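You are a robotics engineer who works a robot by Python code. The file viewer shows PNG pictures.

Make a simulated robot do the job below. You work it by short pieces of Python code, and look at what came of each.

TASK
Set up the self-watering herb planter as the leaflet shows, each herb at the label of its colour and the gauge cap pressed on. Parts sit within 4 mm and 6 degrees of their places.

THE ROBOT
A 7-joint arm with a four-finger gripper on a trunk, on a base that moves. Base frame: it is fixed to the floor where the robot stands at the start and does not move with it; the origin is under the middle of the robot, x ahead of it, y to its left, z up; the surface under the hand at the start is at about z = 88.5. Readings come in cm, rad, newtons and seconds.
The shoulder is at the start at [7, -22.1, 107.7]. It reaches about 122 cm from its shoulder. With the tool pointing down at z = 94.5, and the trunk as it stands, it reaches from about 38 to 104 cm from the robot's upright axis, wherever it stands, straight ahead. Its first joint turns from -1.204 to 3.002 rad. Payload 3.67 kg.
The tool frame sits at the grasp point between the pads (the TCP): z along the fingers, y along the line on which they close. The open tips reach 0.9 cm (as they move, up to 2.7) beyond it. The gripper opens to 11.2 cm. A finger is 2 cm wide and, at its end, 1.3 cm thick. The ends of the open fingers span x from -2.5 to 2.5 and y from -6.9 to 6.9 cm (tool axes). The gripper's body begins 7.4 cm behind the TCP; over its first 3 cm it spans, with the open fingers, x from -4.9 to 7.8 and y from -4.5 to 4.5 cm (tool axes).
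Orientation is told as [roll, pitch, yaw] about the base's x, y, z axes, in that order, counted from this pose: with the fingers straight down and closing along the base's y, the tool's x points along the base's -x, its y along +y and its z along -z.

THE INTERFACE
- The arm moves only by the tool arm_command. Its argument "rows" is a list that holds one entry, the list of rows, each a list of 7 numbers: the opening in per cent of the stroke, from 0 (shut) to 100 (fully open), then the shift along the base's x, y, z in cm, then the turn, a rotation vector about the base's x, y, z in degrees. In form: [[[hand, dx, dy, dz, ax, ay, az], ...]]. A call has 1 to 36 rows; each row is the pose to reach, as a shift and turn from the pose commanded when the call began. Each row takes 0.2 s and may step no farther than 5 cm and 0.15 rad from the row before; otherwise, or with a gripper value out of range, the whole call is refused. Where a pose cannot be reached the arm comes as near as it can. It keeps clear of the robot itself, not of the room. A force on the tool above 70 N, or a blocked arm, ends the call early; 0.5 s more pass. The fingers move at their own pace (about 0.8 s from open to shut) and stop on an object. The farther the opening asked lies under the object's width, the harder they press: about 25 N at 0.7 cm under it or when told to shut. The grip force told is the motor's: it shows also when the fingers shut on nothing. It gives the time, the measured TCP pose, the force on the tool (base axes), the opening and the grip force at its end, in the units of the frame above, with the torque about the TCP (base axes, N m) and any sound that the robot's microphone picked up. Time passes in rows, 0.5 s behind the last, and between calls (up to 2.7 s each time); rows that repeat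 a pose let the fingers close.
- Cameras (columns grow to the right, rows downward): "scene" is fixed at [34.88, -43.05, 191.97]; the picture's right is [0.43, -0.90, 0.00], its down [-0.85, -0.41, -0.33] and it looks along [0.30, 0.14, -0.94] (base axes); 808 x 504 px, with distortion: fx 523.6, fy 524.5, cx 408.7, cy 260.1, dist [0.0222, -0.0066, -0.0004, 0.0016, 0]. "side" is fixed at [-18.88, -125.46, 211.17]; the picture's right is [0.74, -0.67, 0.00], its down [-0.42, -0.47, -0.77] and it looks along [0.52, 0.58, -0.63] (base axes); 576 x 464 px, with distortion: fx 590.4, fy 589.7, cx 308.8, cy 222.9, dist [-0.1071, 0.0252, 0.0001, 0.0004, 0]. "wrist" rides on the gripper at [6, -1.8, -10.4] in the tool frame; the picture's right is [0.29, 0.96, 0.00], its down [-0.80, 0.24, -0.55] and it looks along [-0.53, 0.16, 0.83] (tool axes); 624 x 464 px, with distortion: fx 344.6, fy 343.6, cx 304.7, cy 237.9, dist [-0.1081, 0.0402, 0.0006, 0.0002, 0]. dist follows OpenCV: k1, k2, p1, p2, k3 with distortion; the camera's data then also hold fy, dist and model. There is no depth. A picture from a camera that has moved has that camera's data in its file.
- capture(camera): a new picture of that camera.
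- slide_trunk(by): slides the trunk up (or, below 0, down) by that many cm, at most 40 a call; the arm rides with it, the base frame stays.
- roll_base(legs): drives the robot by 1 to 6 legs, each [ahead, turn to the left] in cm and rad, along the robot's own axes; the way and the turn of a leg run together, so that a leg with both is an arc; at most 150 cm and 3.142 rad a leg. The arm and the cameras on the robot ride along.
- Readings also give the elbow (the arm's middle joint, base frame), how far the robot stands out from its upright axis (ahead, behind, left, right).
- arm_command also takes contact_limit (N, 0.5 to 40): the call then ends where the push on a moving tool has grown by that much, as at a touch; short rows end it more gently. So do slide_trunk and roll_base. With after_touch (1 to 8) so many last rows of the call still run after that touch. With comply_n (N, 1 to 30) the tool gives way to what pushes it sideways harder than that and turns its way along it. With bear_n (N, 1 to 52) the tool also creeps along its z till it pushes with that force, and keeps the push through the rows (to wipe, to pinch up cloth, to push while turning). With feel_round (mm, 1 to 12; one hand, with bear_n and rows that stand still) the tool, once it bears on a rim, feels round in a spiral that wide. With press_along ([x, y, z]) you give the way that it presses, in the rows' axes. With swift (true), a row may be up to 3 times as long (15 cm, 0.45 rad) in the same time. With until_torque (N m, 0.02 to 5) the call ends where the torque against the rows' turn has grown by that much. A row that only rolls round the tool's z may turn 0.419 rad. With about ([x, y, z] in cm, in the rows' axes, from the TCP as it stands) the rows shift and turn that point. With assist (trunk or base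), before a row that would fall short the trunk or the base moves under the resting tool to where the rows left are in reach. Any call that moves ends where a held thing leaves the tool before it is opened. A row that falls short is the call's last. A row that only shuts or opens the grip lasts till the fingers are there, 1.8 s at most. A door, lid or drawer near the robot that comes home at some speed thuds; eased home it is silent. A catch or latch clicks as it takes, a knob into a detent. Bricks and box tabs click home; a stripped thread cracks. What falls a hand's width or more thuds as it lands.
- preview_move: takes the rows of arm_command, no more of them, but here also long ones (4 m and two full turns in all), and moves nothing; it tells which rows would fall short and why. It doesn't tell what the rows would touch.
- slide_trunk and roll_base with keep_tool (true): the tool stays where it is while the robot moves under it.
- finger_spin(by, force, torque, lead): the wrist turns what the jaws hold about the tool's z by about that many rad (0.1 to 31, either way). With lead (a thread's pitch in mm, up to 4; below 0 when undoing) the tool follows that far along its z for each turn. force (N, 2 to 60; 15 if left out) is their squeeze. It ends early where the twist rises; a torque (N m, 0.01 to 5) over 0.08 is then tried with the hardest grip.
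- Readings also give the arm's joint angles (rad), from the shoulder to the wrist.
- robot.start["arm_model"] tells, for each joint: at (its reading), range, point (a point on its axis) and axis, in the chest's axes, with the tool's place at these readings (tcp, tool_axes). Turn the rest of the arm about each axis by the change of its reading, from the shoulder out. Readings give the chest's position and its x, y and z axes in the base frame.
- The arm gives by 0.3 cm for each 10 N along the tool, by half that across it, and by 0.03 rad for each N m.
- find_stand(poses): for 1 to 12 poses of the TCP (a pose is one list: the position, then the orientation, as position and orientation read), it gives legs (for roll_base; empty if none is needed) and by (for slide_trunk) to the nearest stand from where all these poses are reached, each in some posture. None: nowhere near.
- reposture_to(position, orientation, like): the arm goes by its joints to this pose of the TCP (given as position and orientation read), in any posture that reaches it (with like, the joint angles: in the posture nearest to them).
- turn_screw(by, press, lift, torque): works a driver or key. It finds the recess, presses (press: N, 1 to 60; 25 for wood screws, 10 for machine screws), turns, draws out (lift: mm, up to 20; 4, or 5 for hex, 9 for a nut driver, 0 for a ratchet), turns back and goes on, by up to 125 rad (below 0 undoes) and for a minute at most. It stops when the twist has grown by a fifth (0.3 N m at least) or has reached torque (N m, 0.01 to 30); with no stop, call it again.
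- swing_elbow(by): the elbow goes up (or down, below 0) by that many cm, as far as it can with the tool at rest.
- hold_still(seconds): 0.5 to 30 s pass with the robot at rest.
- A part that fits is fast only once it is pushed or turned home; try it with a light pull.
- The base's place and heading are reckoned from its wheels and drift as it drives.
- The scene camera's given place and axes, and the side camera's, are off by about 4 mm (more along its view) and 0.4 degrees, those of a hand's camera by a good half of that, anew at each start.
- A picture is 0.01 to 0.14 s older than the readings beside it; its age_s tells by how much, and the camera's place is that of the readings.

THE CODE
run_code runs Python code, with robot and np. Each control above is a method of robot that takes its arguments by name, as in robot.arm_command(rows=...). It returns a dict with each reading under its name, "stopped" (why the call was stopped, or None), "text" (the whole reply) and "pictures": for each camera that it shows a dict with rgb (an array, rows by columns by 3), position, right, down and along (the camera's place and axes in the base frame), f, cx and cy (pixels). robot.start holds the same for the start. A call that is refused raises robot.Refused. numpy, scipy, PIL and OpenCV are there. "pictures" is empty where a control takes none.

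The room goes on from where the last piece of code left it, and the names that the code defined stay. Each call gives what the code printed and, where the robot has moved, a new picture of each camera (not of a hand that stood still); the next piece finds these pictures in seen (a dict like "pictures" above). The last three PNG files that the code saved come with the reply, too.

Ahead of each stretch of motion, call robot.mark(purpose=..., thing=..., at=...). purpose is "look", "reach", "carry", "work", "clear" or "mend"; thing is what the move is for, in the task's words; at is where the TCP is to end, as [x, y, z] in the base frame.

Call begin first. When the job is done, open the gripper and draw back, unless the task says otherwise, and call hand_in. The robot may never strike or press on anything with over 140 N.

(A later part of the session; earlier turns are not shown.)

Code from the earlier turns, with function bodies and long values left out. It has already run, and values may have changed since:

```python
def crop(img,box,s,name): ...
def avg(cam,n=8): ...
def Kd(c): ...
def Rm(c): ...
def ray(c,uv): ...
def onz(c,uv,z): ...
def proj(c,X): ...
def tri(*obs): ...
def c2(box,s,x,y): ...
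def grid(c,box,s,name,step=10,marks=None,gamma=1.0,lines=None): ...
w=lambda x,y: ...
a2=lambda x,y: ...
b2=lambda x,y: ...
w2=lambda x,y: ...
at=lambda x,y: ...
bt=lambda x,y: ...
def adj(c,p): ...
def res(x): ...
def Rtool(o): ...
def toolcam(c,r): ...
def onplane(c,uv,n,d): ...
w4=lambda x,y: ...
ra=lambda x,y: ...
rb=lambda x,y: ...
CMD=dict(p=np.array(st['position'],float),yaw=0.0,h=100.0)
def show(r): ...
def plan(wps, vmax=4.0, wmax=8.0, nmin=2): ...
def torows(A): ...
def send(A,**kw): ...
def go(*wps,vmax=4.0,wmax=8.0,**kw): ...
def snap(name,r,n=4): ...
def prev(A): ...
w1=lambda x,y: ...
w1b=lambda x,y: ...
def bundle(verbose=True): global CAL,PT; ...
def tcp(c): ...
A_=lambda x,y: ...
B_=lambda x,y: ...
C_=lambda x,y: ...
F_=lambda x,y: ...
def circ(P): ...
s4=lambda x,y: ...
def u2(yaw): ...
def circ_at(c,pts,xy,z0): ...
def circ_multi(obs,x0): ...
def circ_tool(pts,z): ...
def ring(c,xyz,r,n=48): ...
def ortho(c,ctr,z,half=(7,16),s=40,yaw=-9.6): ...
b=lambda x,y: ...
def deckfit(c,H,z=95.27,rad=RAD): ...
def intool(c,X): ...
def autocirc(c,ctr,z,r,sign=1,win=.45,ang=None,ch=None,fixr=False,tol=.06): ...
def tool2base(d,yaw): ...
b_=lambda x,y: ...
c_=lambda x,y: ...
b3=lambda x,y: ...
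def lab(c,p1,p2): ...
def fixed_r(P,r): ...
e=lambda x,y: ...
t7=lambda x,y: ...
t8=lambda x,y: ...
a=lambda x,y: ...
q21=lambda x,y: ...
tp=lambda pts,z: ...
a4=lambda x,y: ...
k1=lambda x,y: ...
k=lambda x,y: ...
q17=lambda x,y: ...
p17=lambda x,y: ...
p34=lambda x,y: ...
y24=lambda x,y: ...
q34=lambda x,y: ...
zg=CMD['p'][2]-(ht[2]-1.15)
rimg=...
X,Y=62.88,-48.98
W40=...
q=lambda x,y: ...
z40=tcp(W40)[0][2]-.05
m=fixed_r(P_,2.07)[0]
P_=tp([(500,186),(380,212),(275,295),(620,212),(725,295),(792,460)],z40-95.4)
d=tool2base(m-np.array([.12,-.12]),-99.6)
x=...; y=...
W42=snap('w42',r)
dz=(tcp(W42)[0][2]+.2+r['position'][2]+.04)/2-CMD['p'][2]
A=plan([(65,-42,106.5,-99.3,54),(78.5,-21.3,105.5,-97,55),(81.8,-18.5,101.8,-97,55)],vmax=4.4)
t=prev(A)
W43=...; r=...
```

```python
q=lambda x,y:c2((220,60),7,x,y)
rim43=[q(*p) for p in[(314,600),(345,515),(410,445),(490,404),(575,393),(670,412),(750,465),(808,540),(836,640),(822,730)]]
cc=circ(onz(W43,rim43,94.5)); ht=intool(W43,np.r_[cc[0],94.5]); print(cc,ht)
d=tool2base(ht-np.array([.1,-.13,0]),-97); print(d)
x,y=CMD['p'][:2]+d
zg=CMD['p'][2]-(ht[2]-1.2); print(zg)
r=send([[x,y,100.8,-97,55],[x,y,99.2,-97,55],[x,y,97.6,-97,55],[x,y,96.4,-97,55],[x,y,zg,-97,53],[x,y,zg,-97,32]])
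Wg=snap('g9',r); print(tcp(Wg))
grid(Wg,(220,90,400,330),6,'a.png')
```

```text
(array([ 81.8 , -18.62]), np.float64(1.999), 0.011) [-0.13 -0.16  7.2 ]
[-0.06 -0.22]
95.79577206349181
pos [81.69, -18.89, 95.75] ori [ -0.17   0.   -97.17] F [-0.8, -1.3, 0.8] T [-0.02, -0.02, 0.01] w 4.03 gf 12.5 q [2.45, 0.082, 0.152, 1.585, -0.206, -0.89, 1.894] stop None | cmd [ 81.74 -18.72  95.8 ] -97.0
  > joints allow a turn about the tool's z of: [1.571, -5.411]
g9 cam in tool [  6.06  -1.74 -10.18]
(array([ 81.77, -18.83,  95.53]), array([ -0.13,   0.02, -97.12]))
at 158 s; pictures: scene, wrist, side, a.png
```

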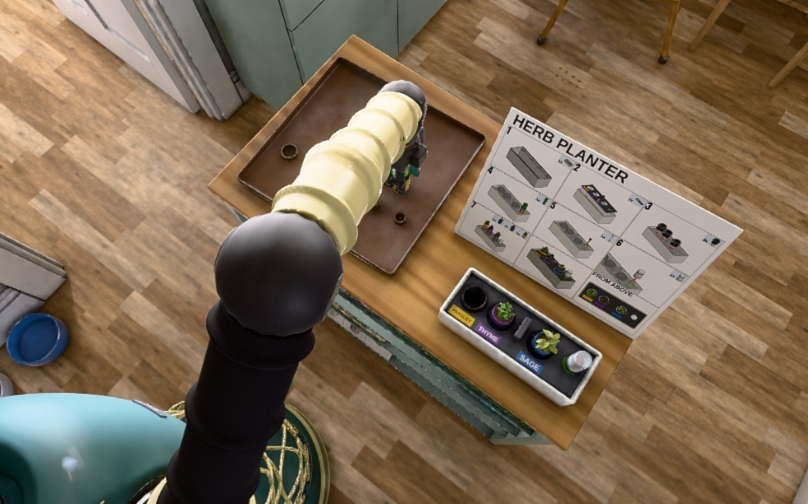

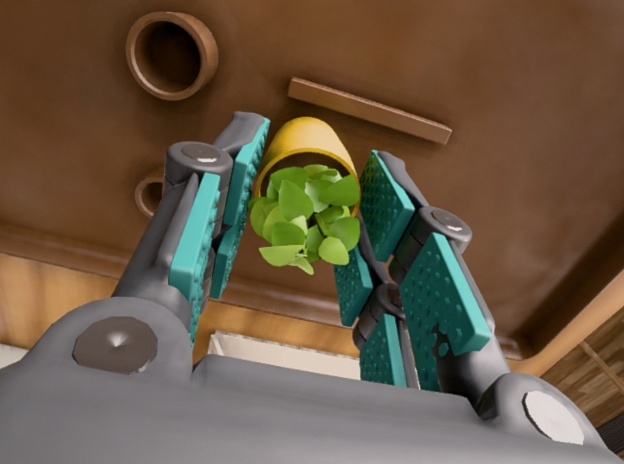

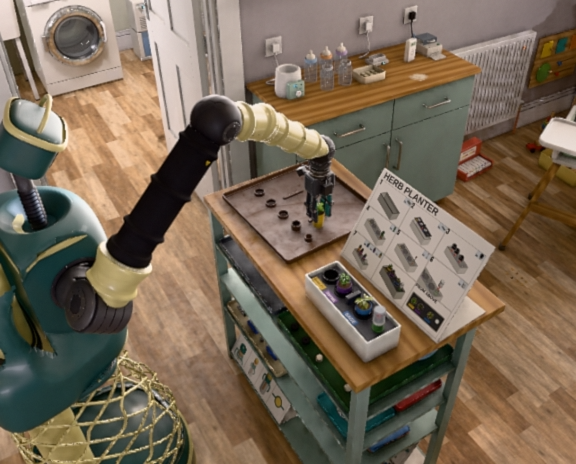

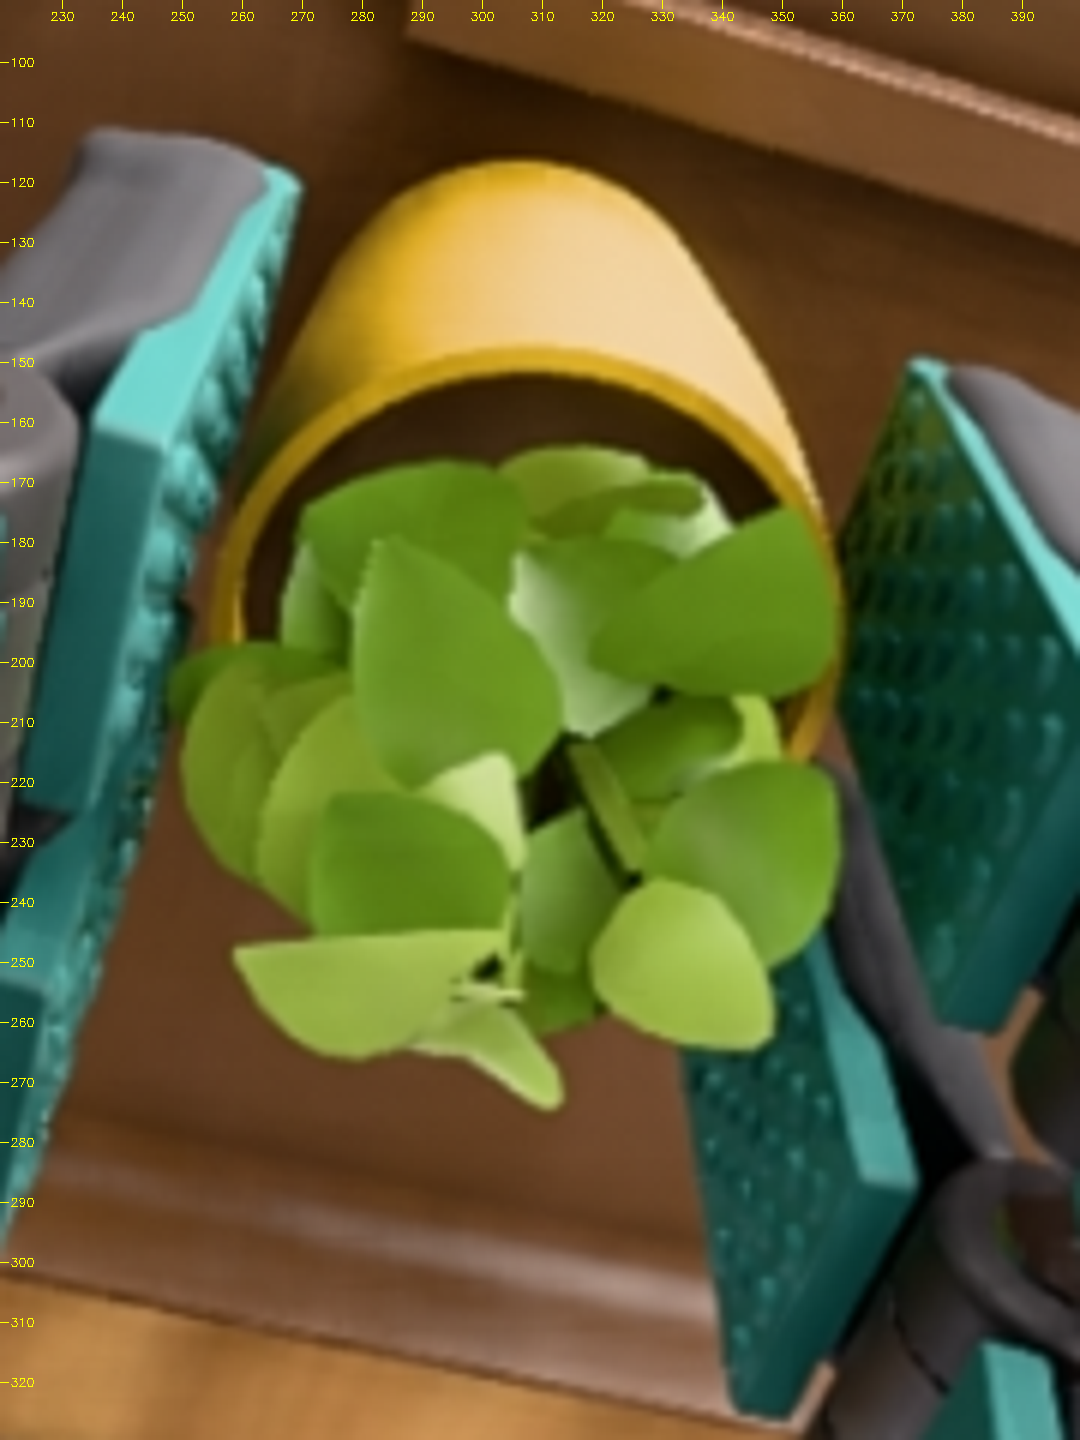

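```python
q=lambda x,y:c2((220,90),6,x,y)
rimg=[q(*p) for p in[(210,630),(240,510),(325,408),(425,360),(530,345),(640,367),(730,420),(800,500),(843,620),(815,755)]]
for z in(1.0,1.2): print(z,circ_tool(rimg,z))
print('foot',circ_tool([q(*p) for p in[(385,210),(445,173),(520,159),(595,174),(660,212)]],6.55))
INH=np.array(circ_tool(rimg,1.15)[0])
robot.mark(purpose='carry',thing='yellow herb (parsley)',at=[63.7,-43.35,99.4])
X,Y=np.array([63.80,-43.06])-tool2base(INH-np.array([0,-.08]),-99.6); print(X,Y)
A=plan([(x,y,99,-97,32),(78.5,-21.5,105,-97.3,32),(66,-39.5,106.6,-99.4,32),(X,Y,104.0,-99.6,32)],vmax=3.6)
t=prev(A); print(len(A),t); print(A[:,:3].round(1).tolist())
if 'every row' in t:
    r=send(A); W44=snap('w44',r); print(tcp(W44))
    grid(W44,(220,60,400,300),6,'a.png',gamma=.6)
```

```text
1.0 (array([ 0.43, -0.04]), np.float64(1.958), 0.019)
1.2 (array([ 0.33, -0.01]), np.float64(1.992), 0.019)
foot (array([ 0.36, -0.03]), np.float64(1.714), 0.005)
63.680185533765595 -43.397332314123396
13 every row is in reach
[[81.7, -18.7, 97.2], [81.7, -18.8, 99.9], [80.4, -19.8, 102.9], [78.5, -21.5, 105.0], [76.3, -24.1, 105.6], [74.3, -26.8, 106.0], [72.3, -29.6, 106.2], [70.5, -32.4, 106.4], [68.6, -35.3, 106.5], [66.8, -38.2, 106.6], [65.1, -41.0, 106.0], [64.1, -42.6, 104.7], [63.7, -43.4, 104.0]]
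pos [63.44, -43.63, 103.87] ori [ -0.06   0.23 -99.41] F [-0.2, -0.8, -0.2] T [0.02, 0.0, 0.02] w 4.03 gf 11.9 q [2.862, 0.37, -0.162, 1.925, -0.386, -0.904, 1.714] stop None | cmd [ 63.68 -43.4  104.  ] -99.6
  > joints allow a turn about the tool's z of: [2.094, -5.236]
w44 cam in tool [  6.01  -1.56 -10.33]
(array([ 63.66, -43.67, 103.81]), array([ -0.14,   0.16, -99.46]))
at 161 s; pictures: scene, wrist, side, a.png
```

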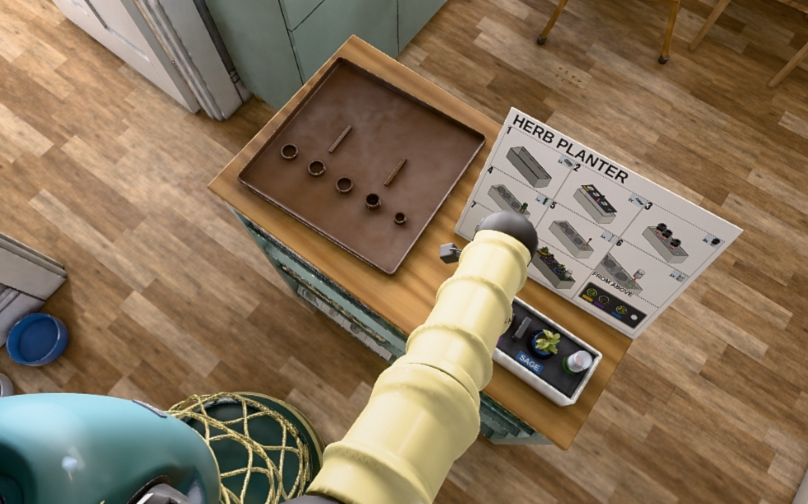

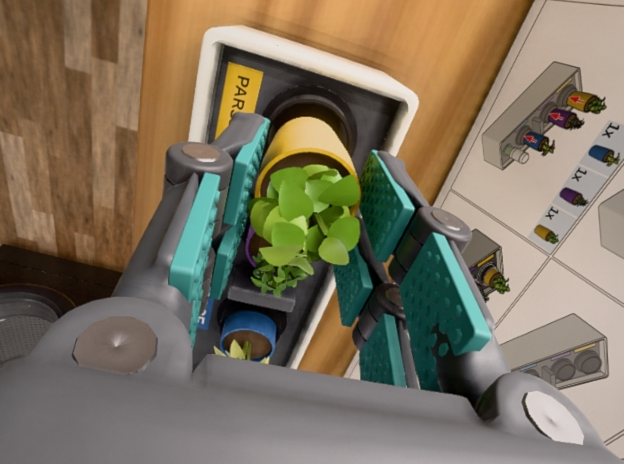

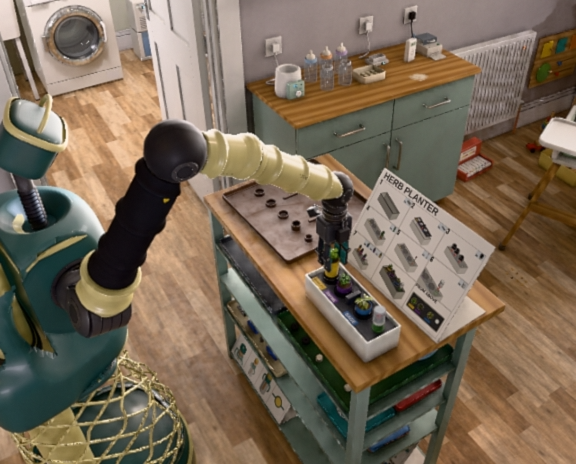

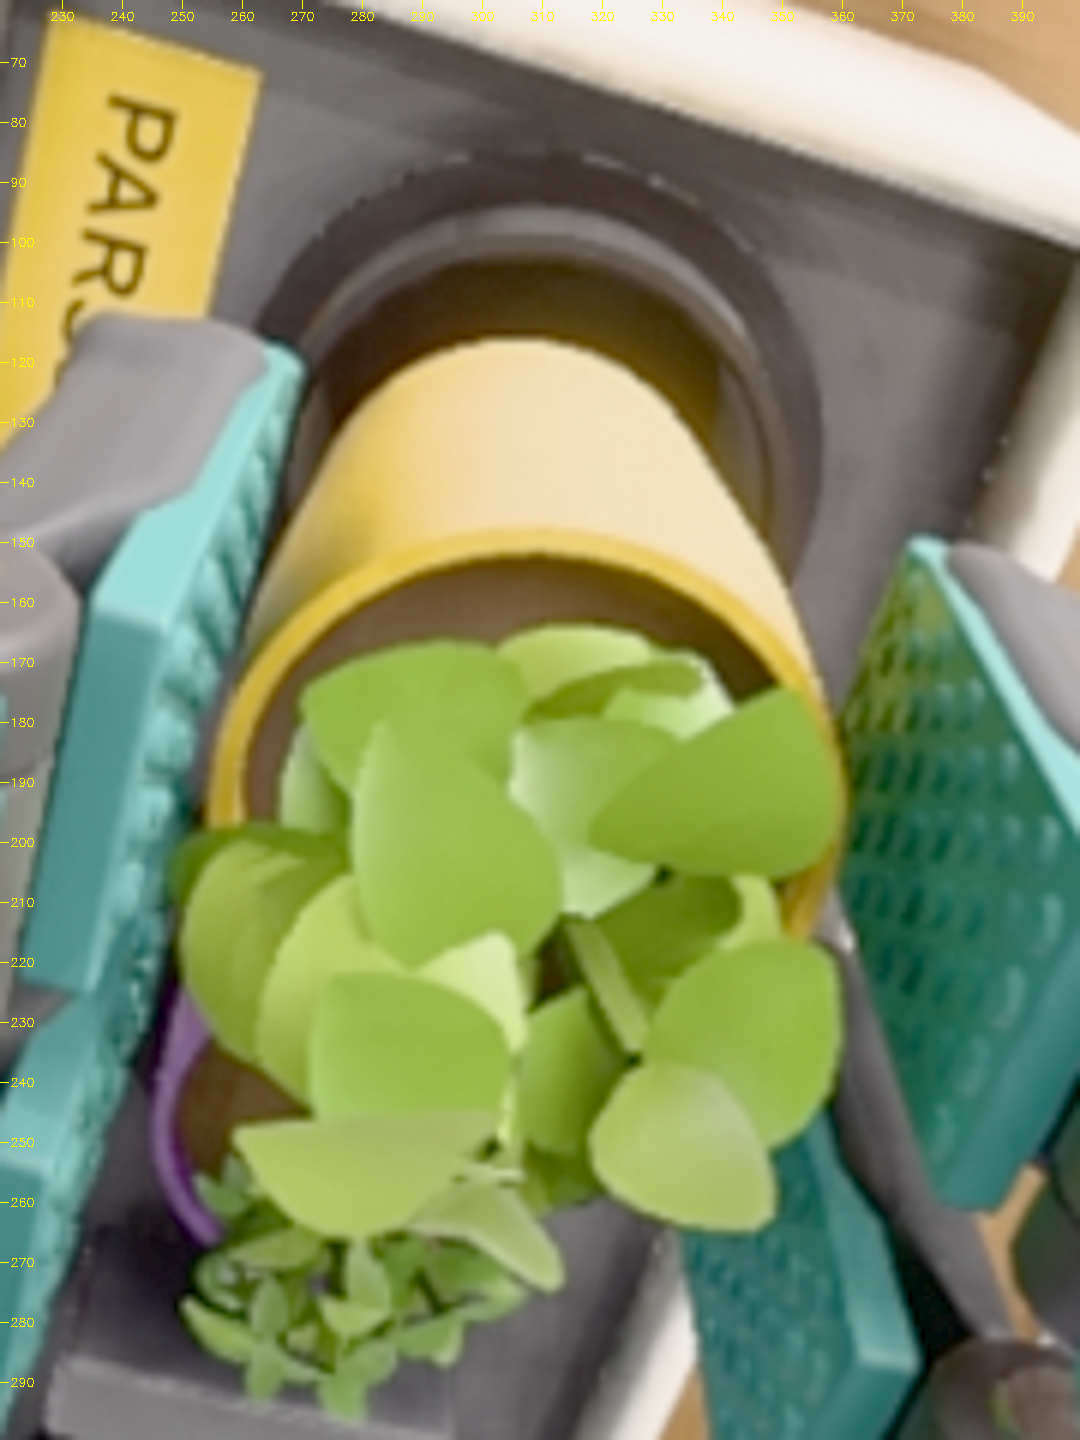

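```python
q=lambda x,y:c2((220,60),6,x,y)
pts=[(530,260),(440,275),(360,325),(620,280),(705,345),(758,425),(772,490)]
print(tcp(W44), CMD, INH)
m=fixed_r(tp(pts, tcp(W44)[0][2]-96.4),2.07)
print(m)
d=tool2base(m[0]-INH,-99.6); print(d)
pts2=[(530,148),(400,182),(290,280),(650,178),(760,270),(822,420)]
print(circ(tp(pts2, tcp(W44)[0][2]-96.4)))
grid(W44,(220,60,400,300),6,'w44.png')
```

```text
(array([ 63.66, -43.67, 103.81]), array([ -0.14,   0.16, -99.46])) {'p': array([ 63.68, -43.4 , 104.  ]), 'yaw': np.float64(-99.6), 'h': np.float64(32.0)} [ 0.35 -0.02]
(array([0.47, 0.03]), array([ 0.  ,  0.02,  0.04, -0.02, -0.05,  0.02,  0.06]))
[0.06 0.11]
(array([ 0.87, -0.09]), np.float64(2.524), 0.023)
at 161 s; pictures: w44.png
```

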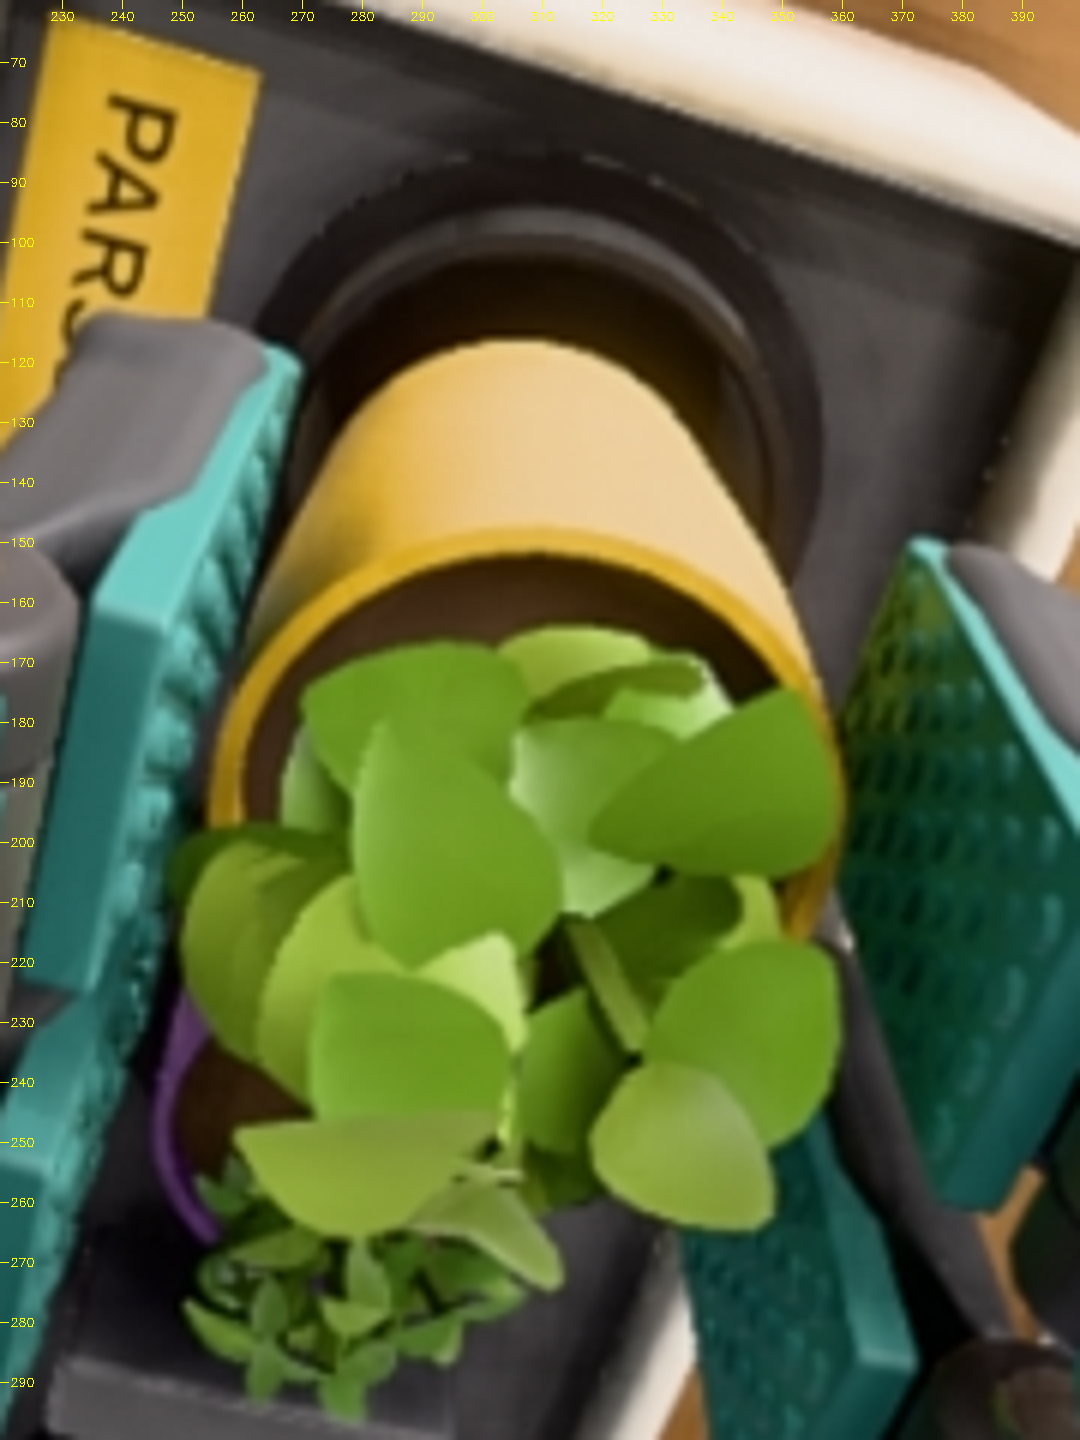

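```python
x,y=CMD['p'][:2]+d*.9
robot.mark(purpose='carry',thing='yellow herb (parsley)',at=[float(x),float(y),99.4])
zs=[103.5,103,102.5,102,101.5,101,100.6,100.3,100.0,99.75,99.5,99.3,99.1,98.9]
r=send([[x,y,z,-99.6,32] for z in zs],contact_limit=3.5)
print(r['text'])
W45=snap('w45',r)
print(tcp(W45))
```

```text
pos [63.66, -43.52, 99.33] ori [  0.     0.23 -99.41] F [0.5, 0.2, -0.1] T [0.01, -0.05, 0.01] w 4.01 gf 11.5 q [2.801, 0.377, -0.164, 1.953, -0.403, -0.815, 1.728] stop stopped in row 14: the force on the tool changed by as much as was asked; the commanded pose now lies on the row's line, as far along as the tool got | cmd [ 63.66 -43.52  99.33] -99.40817745519783
  > joints allow a turn about the tool's z of: [2.094, -5.411]
  > stopped in row 14: the force on the tool changed by as much as was asked; the commanded pose now lies on the row's line, as far along as the tool got
clock: 164.8
position: [63.66, -43.52, 99.33]
orientation: [0.0, 0.004, -1.735]
ft_force: [0.5, 0.2, -0.1]
wrist_torque: [0.01, -0.05, 0.01]
gripper_width: 4.01
gripper_force: 11.5
joint angles: [2.801, 0.377, -0.164, 1.953, -0.403, -0.815, 1.728]
elbow: [26.56, -41.69, 152.09]
joints allow a turn about the tool's z of: [2.094, -5.411]
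trunk travel left (down, up): [-52.6, 31.4]
robot x, y, heading: [0.39, 0.07, 0.003]
stands out: [69.2, 28.0, 30.0, 50.2]
chest position: [-0.02, -0.08, 107.65]
chest axes: [[1.0, 0.0, -0.0001], [0.0, 1.0, 0.0004], [0.0001, -0.0004, 1.0]]
stopped in row 14: the force on the tool changed by as much as was asked; the commanded pose now lies on the row's line, as far along as the tool got
w45 cam in tool [  6.11  -1.54 -10.21]
(array([ 63.96, -43.45,  99.14]), array([  0.08,   0.23, -99.33]))
at 165 s; pictures: scene, wrist, side
```

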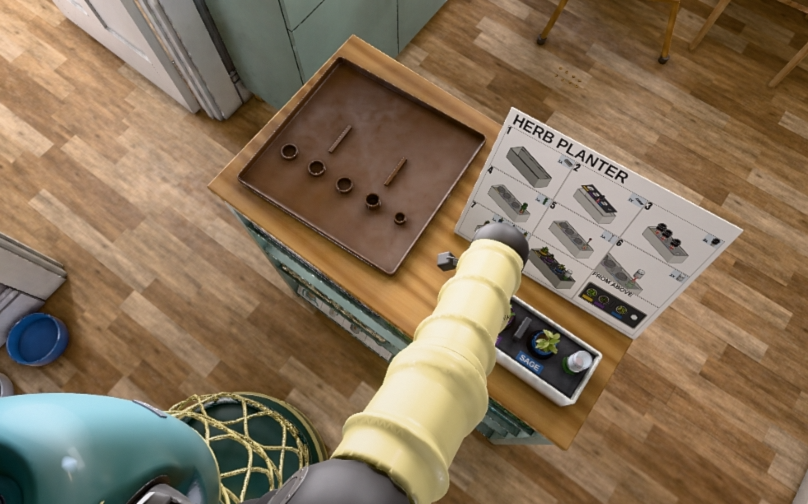

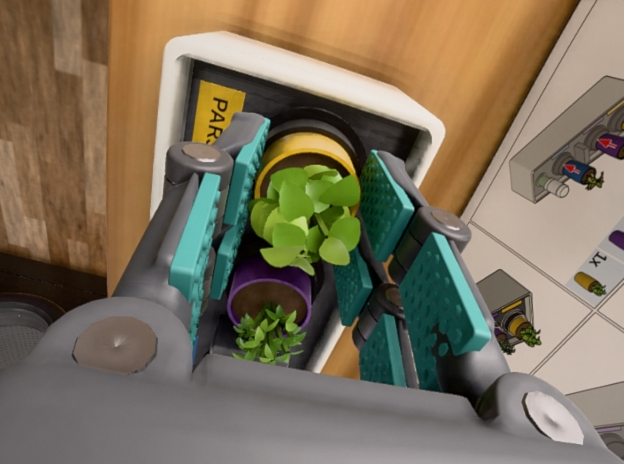

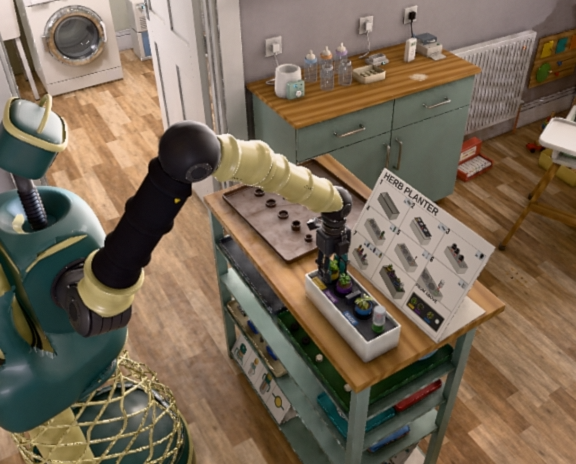

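```python
CMD['p']=np.array([x,y,99.35]); CMD['yaw']=-99.6
import inspect
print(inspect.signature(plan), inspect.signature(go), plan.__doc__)
try:
    A=plan([[x,y,99.35,-99.6,52],[x,y,105.5,-99.6,52],[59,-27,115,-99.6,100]])
    print(np.round(A,2))
except Exception as e: print('err',e)
grid(W45,(220,60,400,300),5,'w45.png')
```

```text
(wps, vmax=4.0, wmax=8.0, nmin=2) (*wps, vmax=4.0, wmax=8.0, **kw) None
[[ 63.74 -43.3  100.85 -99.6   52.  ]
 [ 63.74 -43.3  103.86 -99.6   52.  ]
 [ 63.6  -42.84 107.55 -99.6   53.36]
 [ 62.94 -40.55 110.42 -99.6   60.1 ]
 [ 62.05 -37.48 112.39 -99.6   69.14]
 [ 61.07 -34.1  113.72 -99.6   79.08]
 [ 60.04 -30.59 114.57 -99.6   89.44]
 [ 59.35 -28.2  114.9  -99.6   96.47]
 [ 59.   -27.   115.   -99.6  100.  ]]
at 165 s; pictures: w45.png
```

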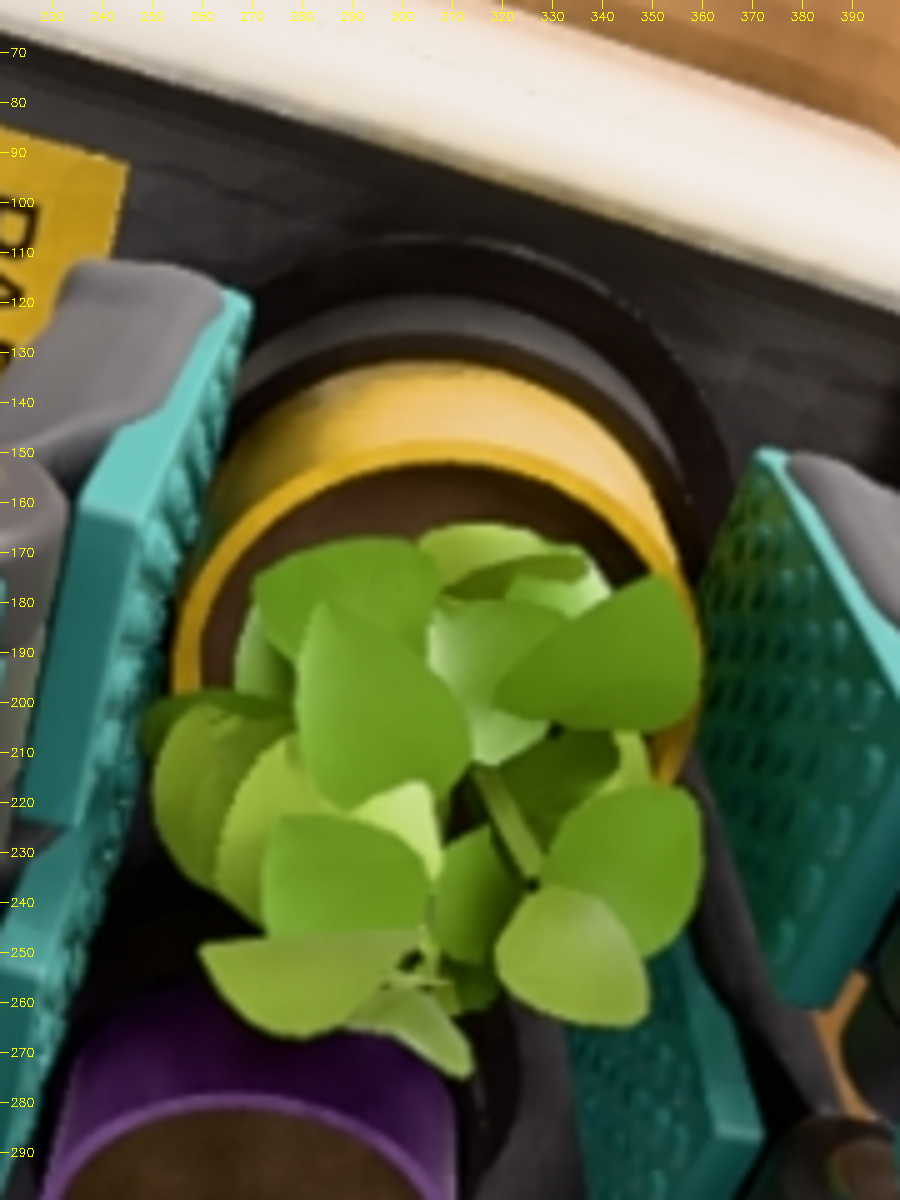

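```python
robot.mark(purpose='clear',thing='yellow herb (parsley)',at=[59.0,-27.0,114.0])
A0=[[x,y,99.35,-99.6,52],[x,y,99.35,-99.6,52]]
A1=[[x,y,100.3,-99.6,52],[x,y,102.3,-99.6,52],[x,y,104.8,-99.6,52],[x-0.05,y+0.2,107.5,-99.6,54],[63.1,-41.2,110.2,-99.6,62],[62.2,-38.0,112.1,-99.6,72],[61.1,-34.4,113.3,-99.6,82],[60.05,-30.7,113.8,-99.6,92],[59.35,-28.2,114,-99.6,100],[59,-27,114,-99.6,100]]
r=send(A0+A1)
W46=snap('w46',r)
S=avg('scene',6); D=avg('side',6)
grid(S,(450,250,630,420),6,'sfin.png')
grid(D,(285,245,420,375),7,'dfin.png')
```

```text
pos [59.38, -28.77, 113.95] ori [ -0.17  -0.23 -99.41] F [0.0, 0.3, 0.1] T [-0.01, 0.02, 0.01] w 11.19 gf 0.0 q [2.96, -0.223, -0.305, 2.007, 0.307, -1.047, 1.307] stop None | cmd [ 59. -27. 114.] -99.6
  > out of reach, approached as far as the arm can: row 11 (row 11: the arm would meet the robot's body; short by 0.4 cm and 0.0 rad)
  > joints allow a turn about the tool's z of: [0.0, -4.189]
w46 cam in tool [  6.1   -1.69 -10.32]
at 168 s; pictures: scene, wrist, side, sfin.png, dfin.png
```

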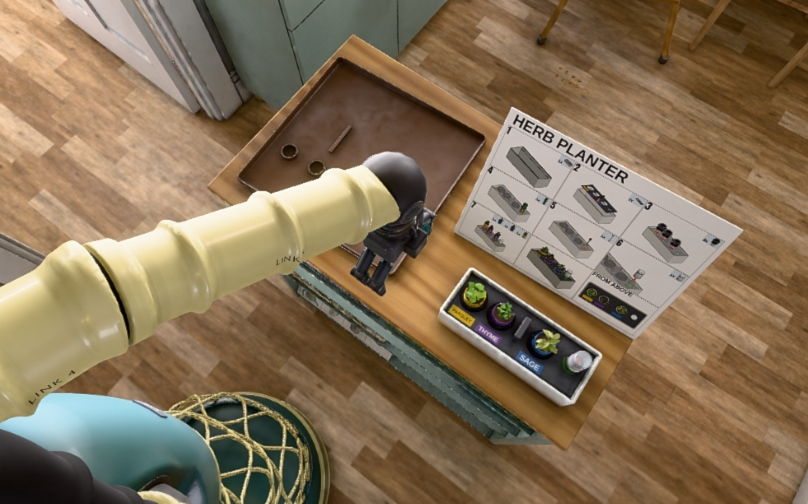

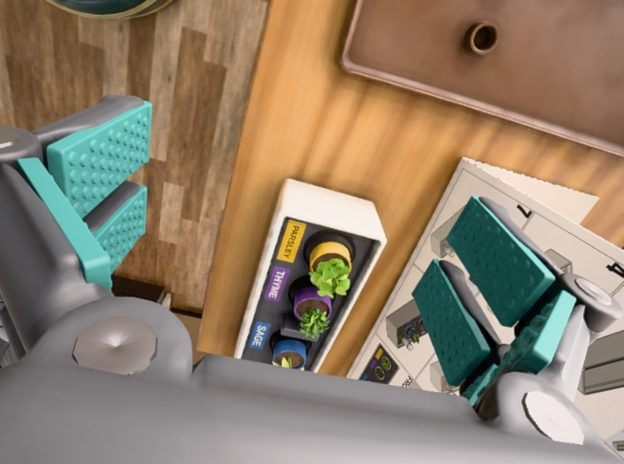

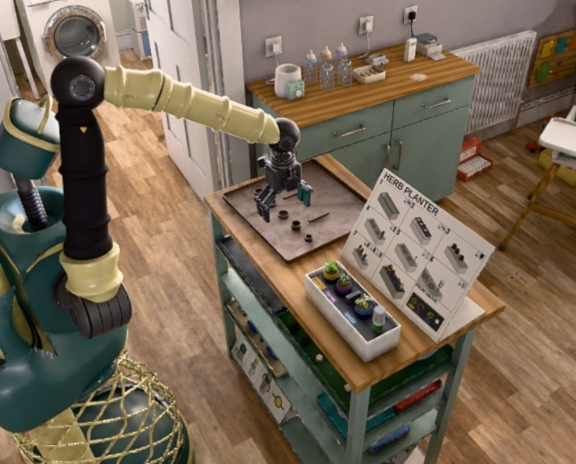

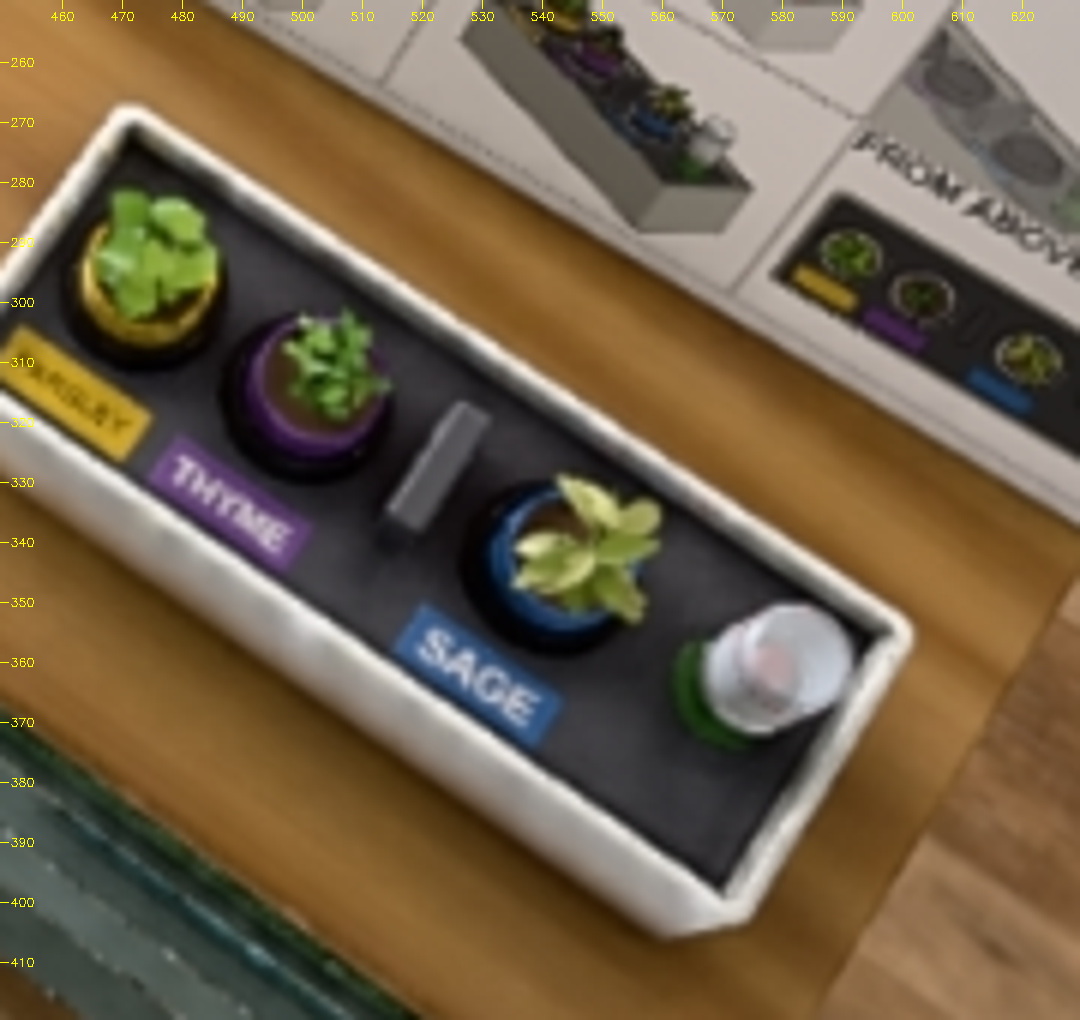

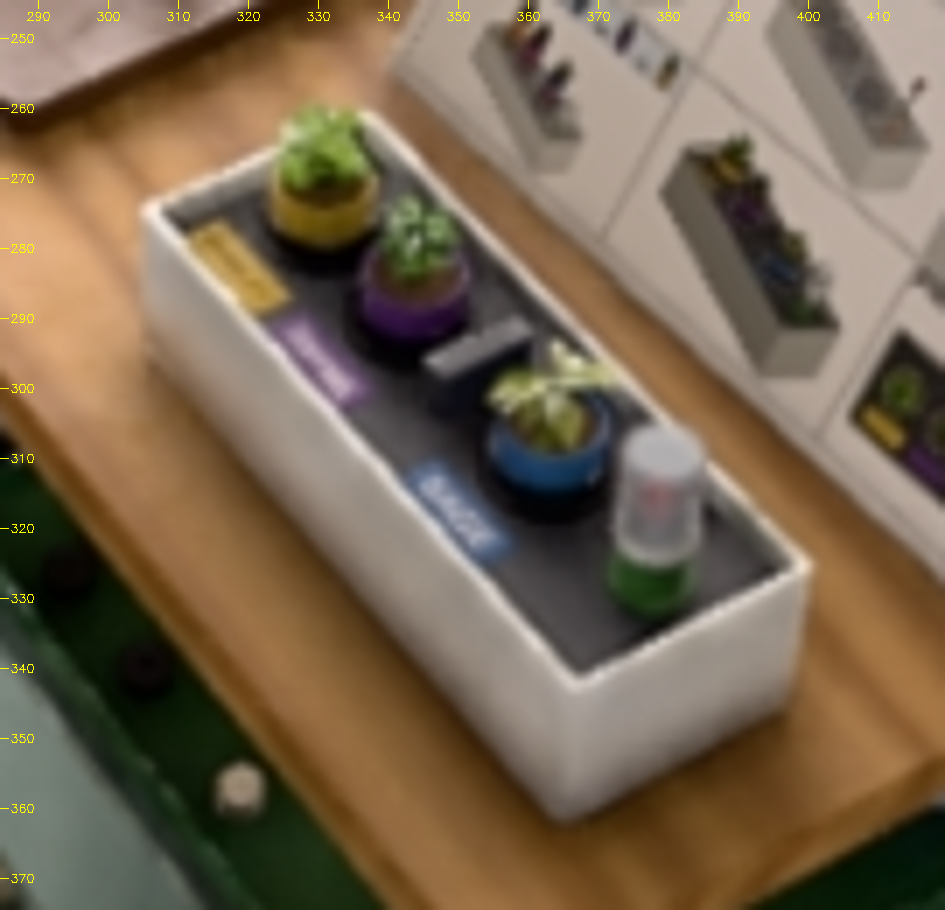

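```python
grid(W46,(230,180,400,380),6,'wfin.png',gamma=0.7)
grid(S,(450,100,750,345),4,'leaf.png')
```

```text
at 168 s; pictures: wfin.png, leaf.png
```

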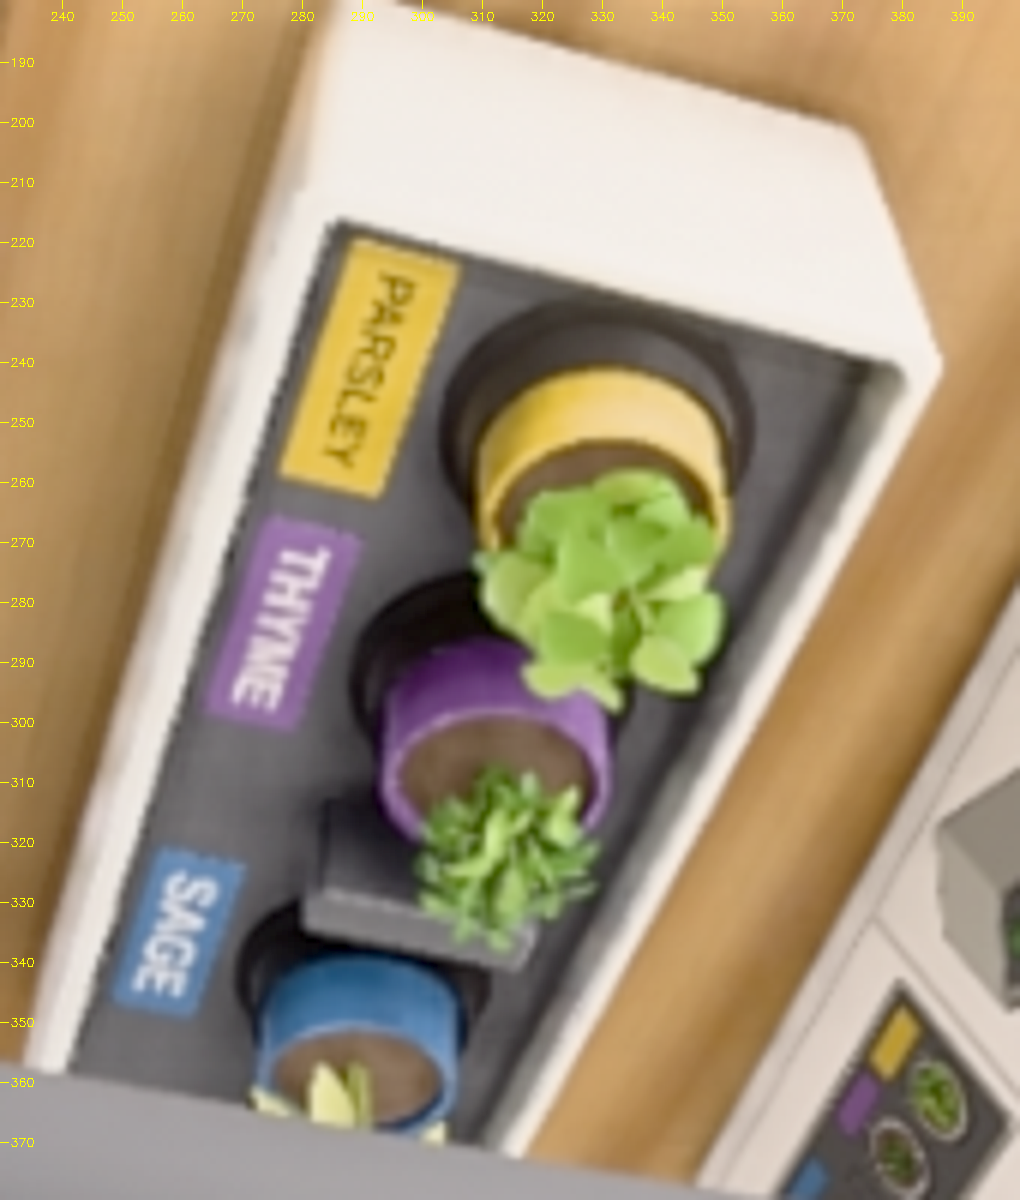

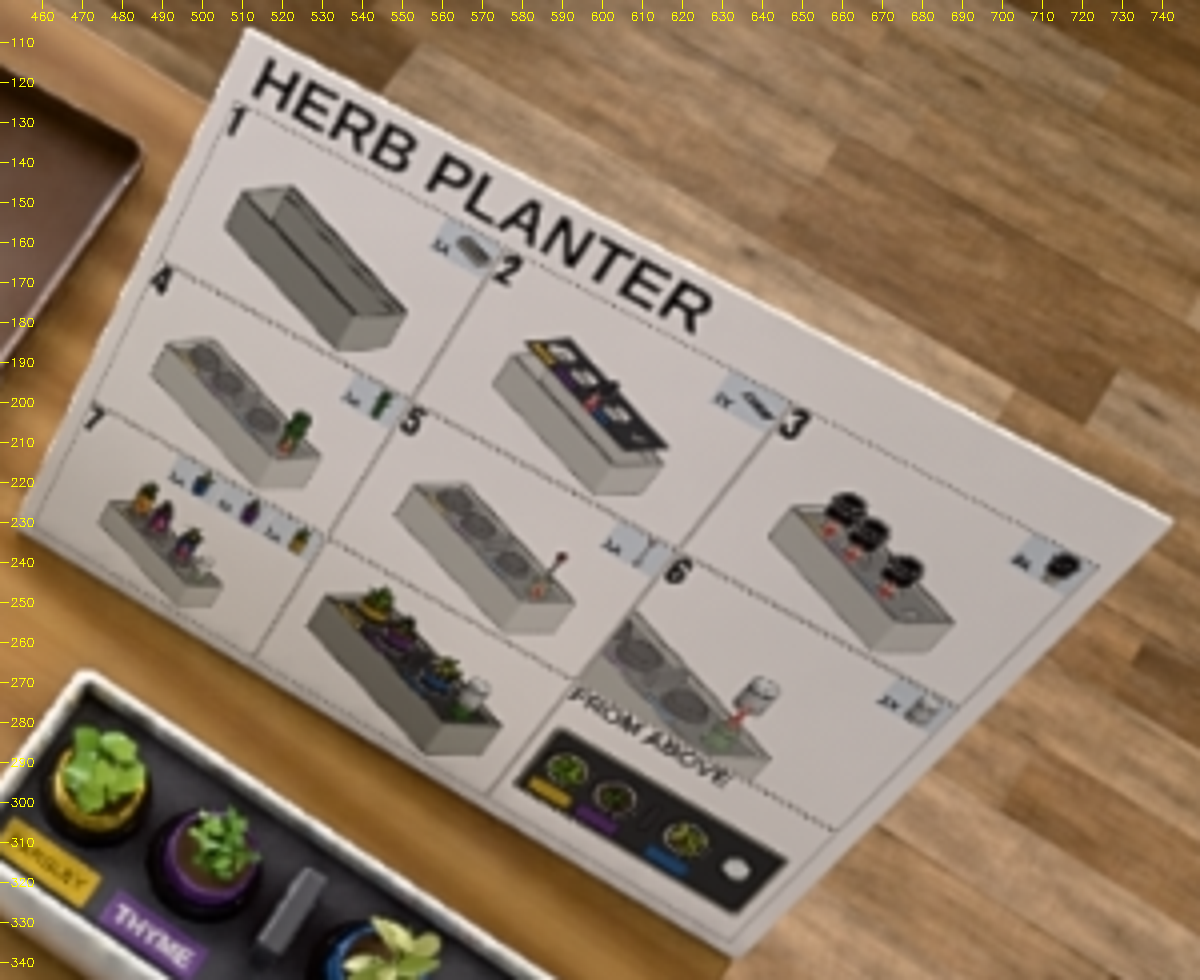

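Request:
hand_in()

```text
Handed in.
```

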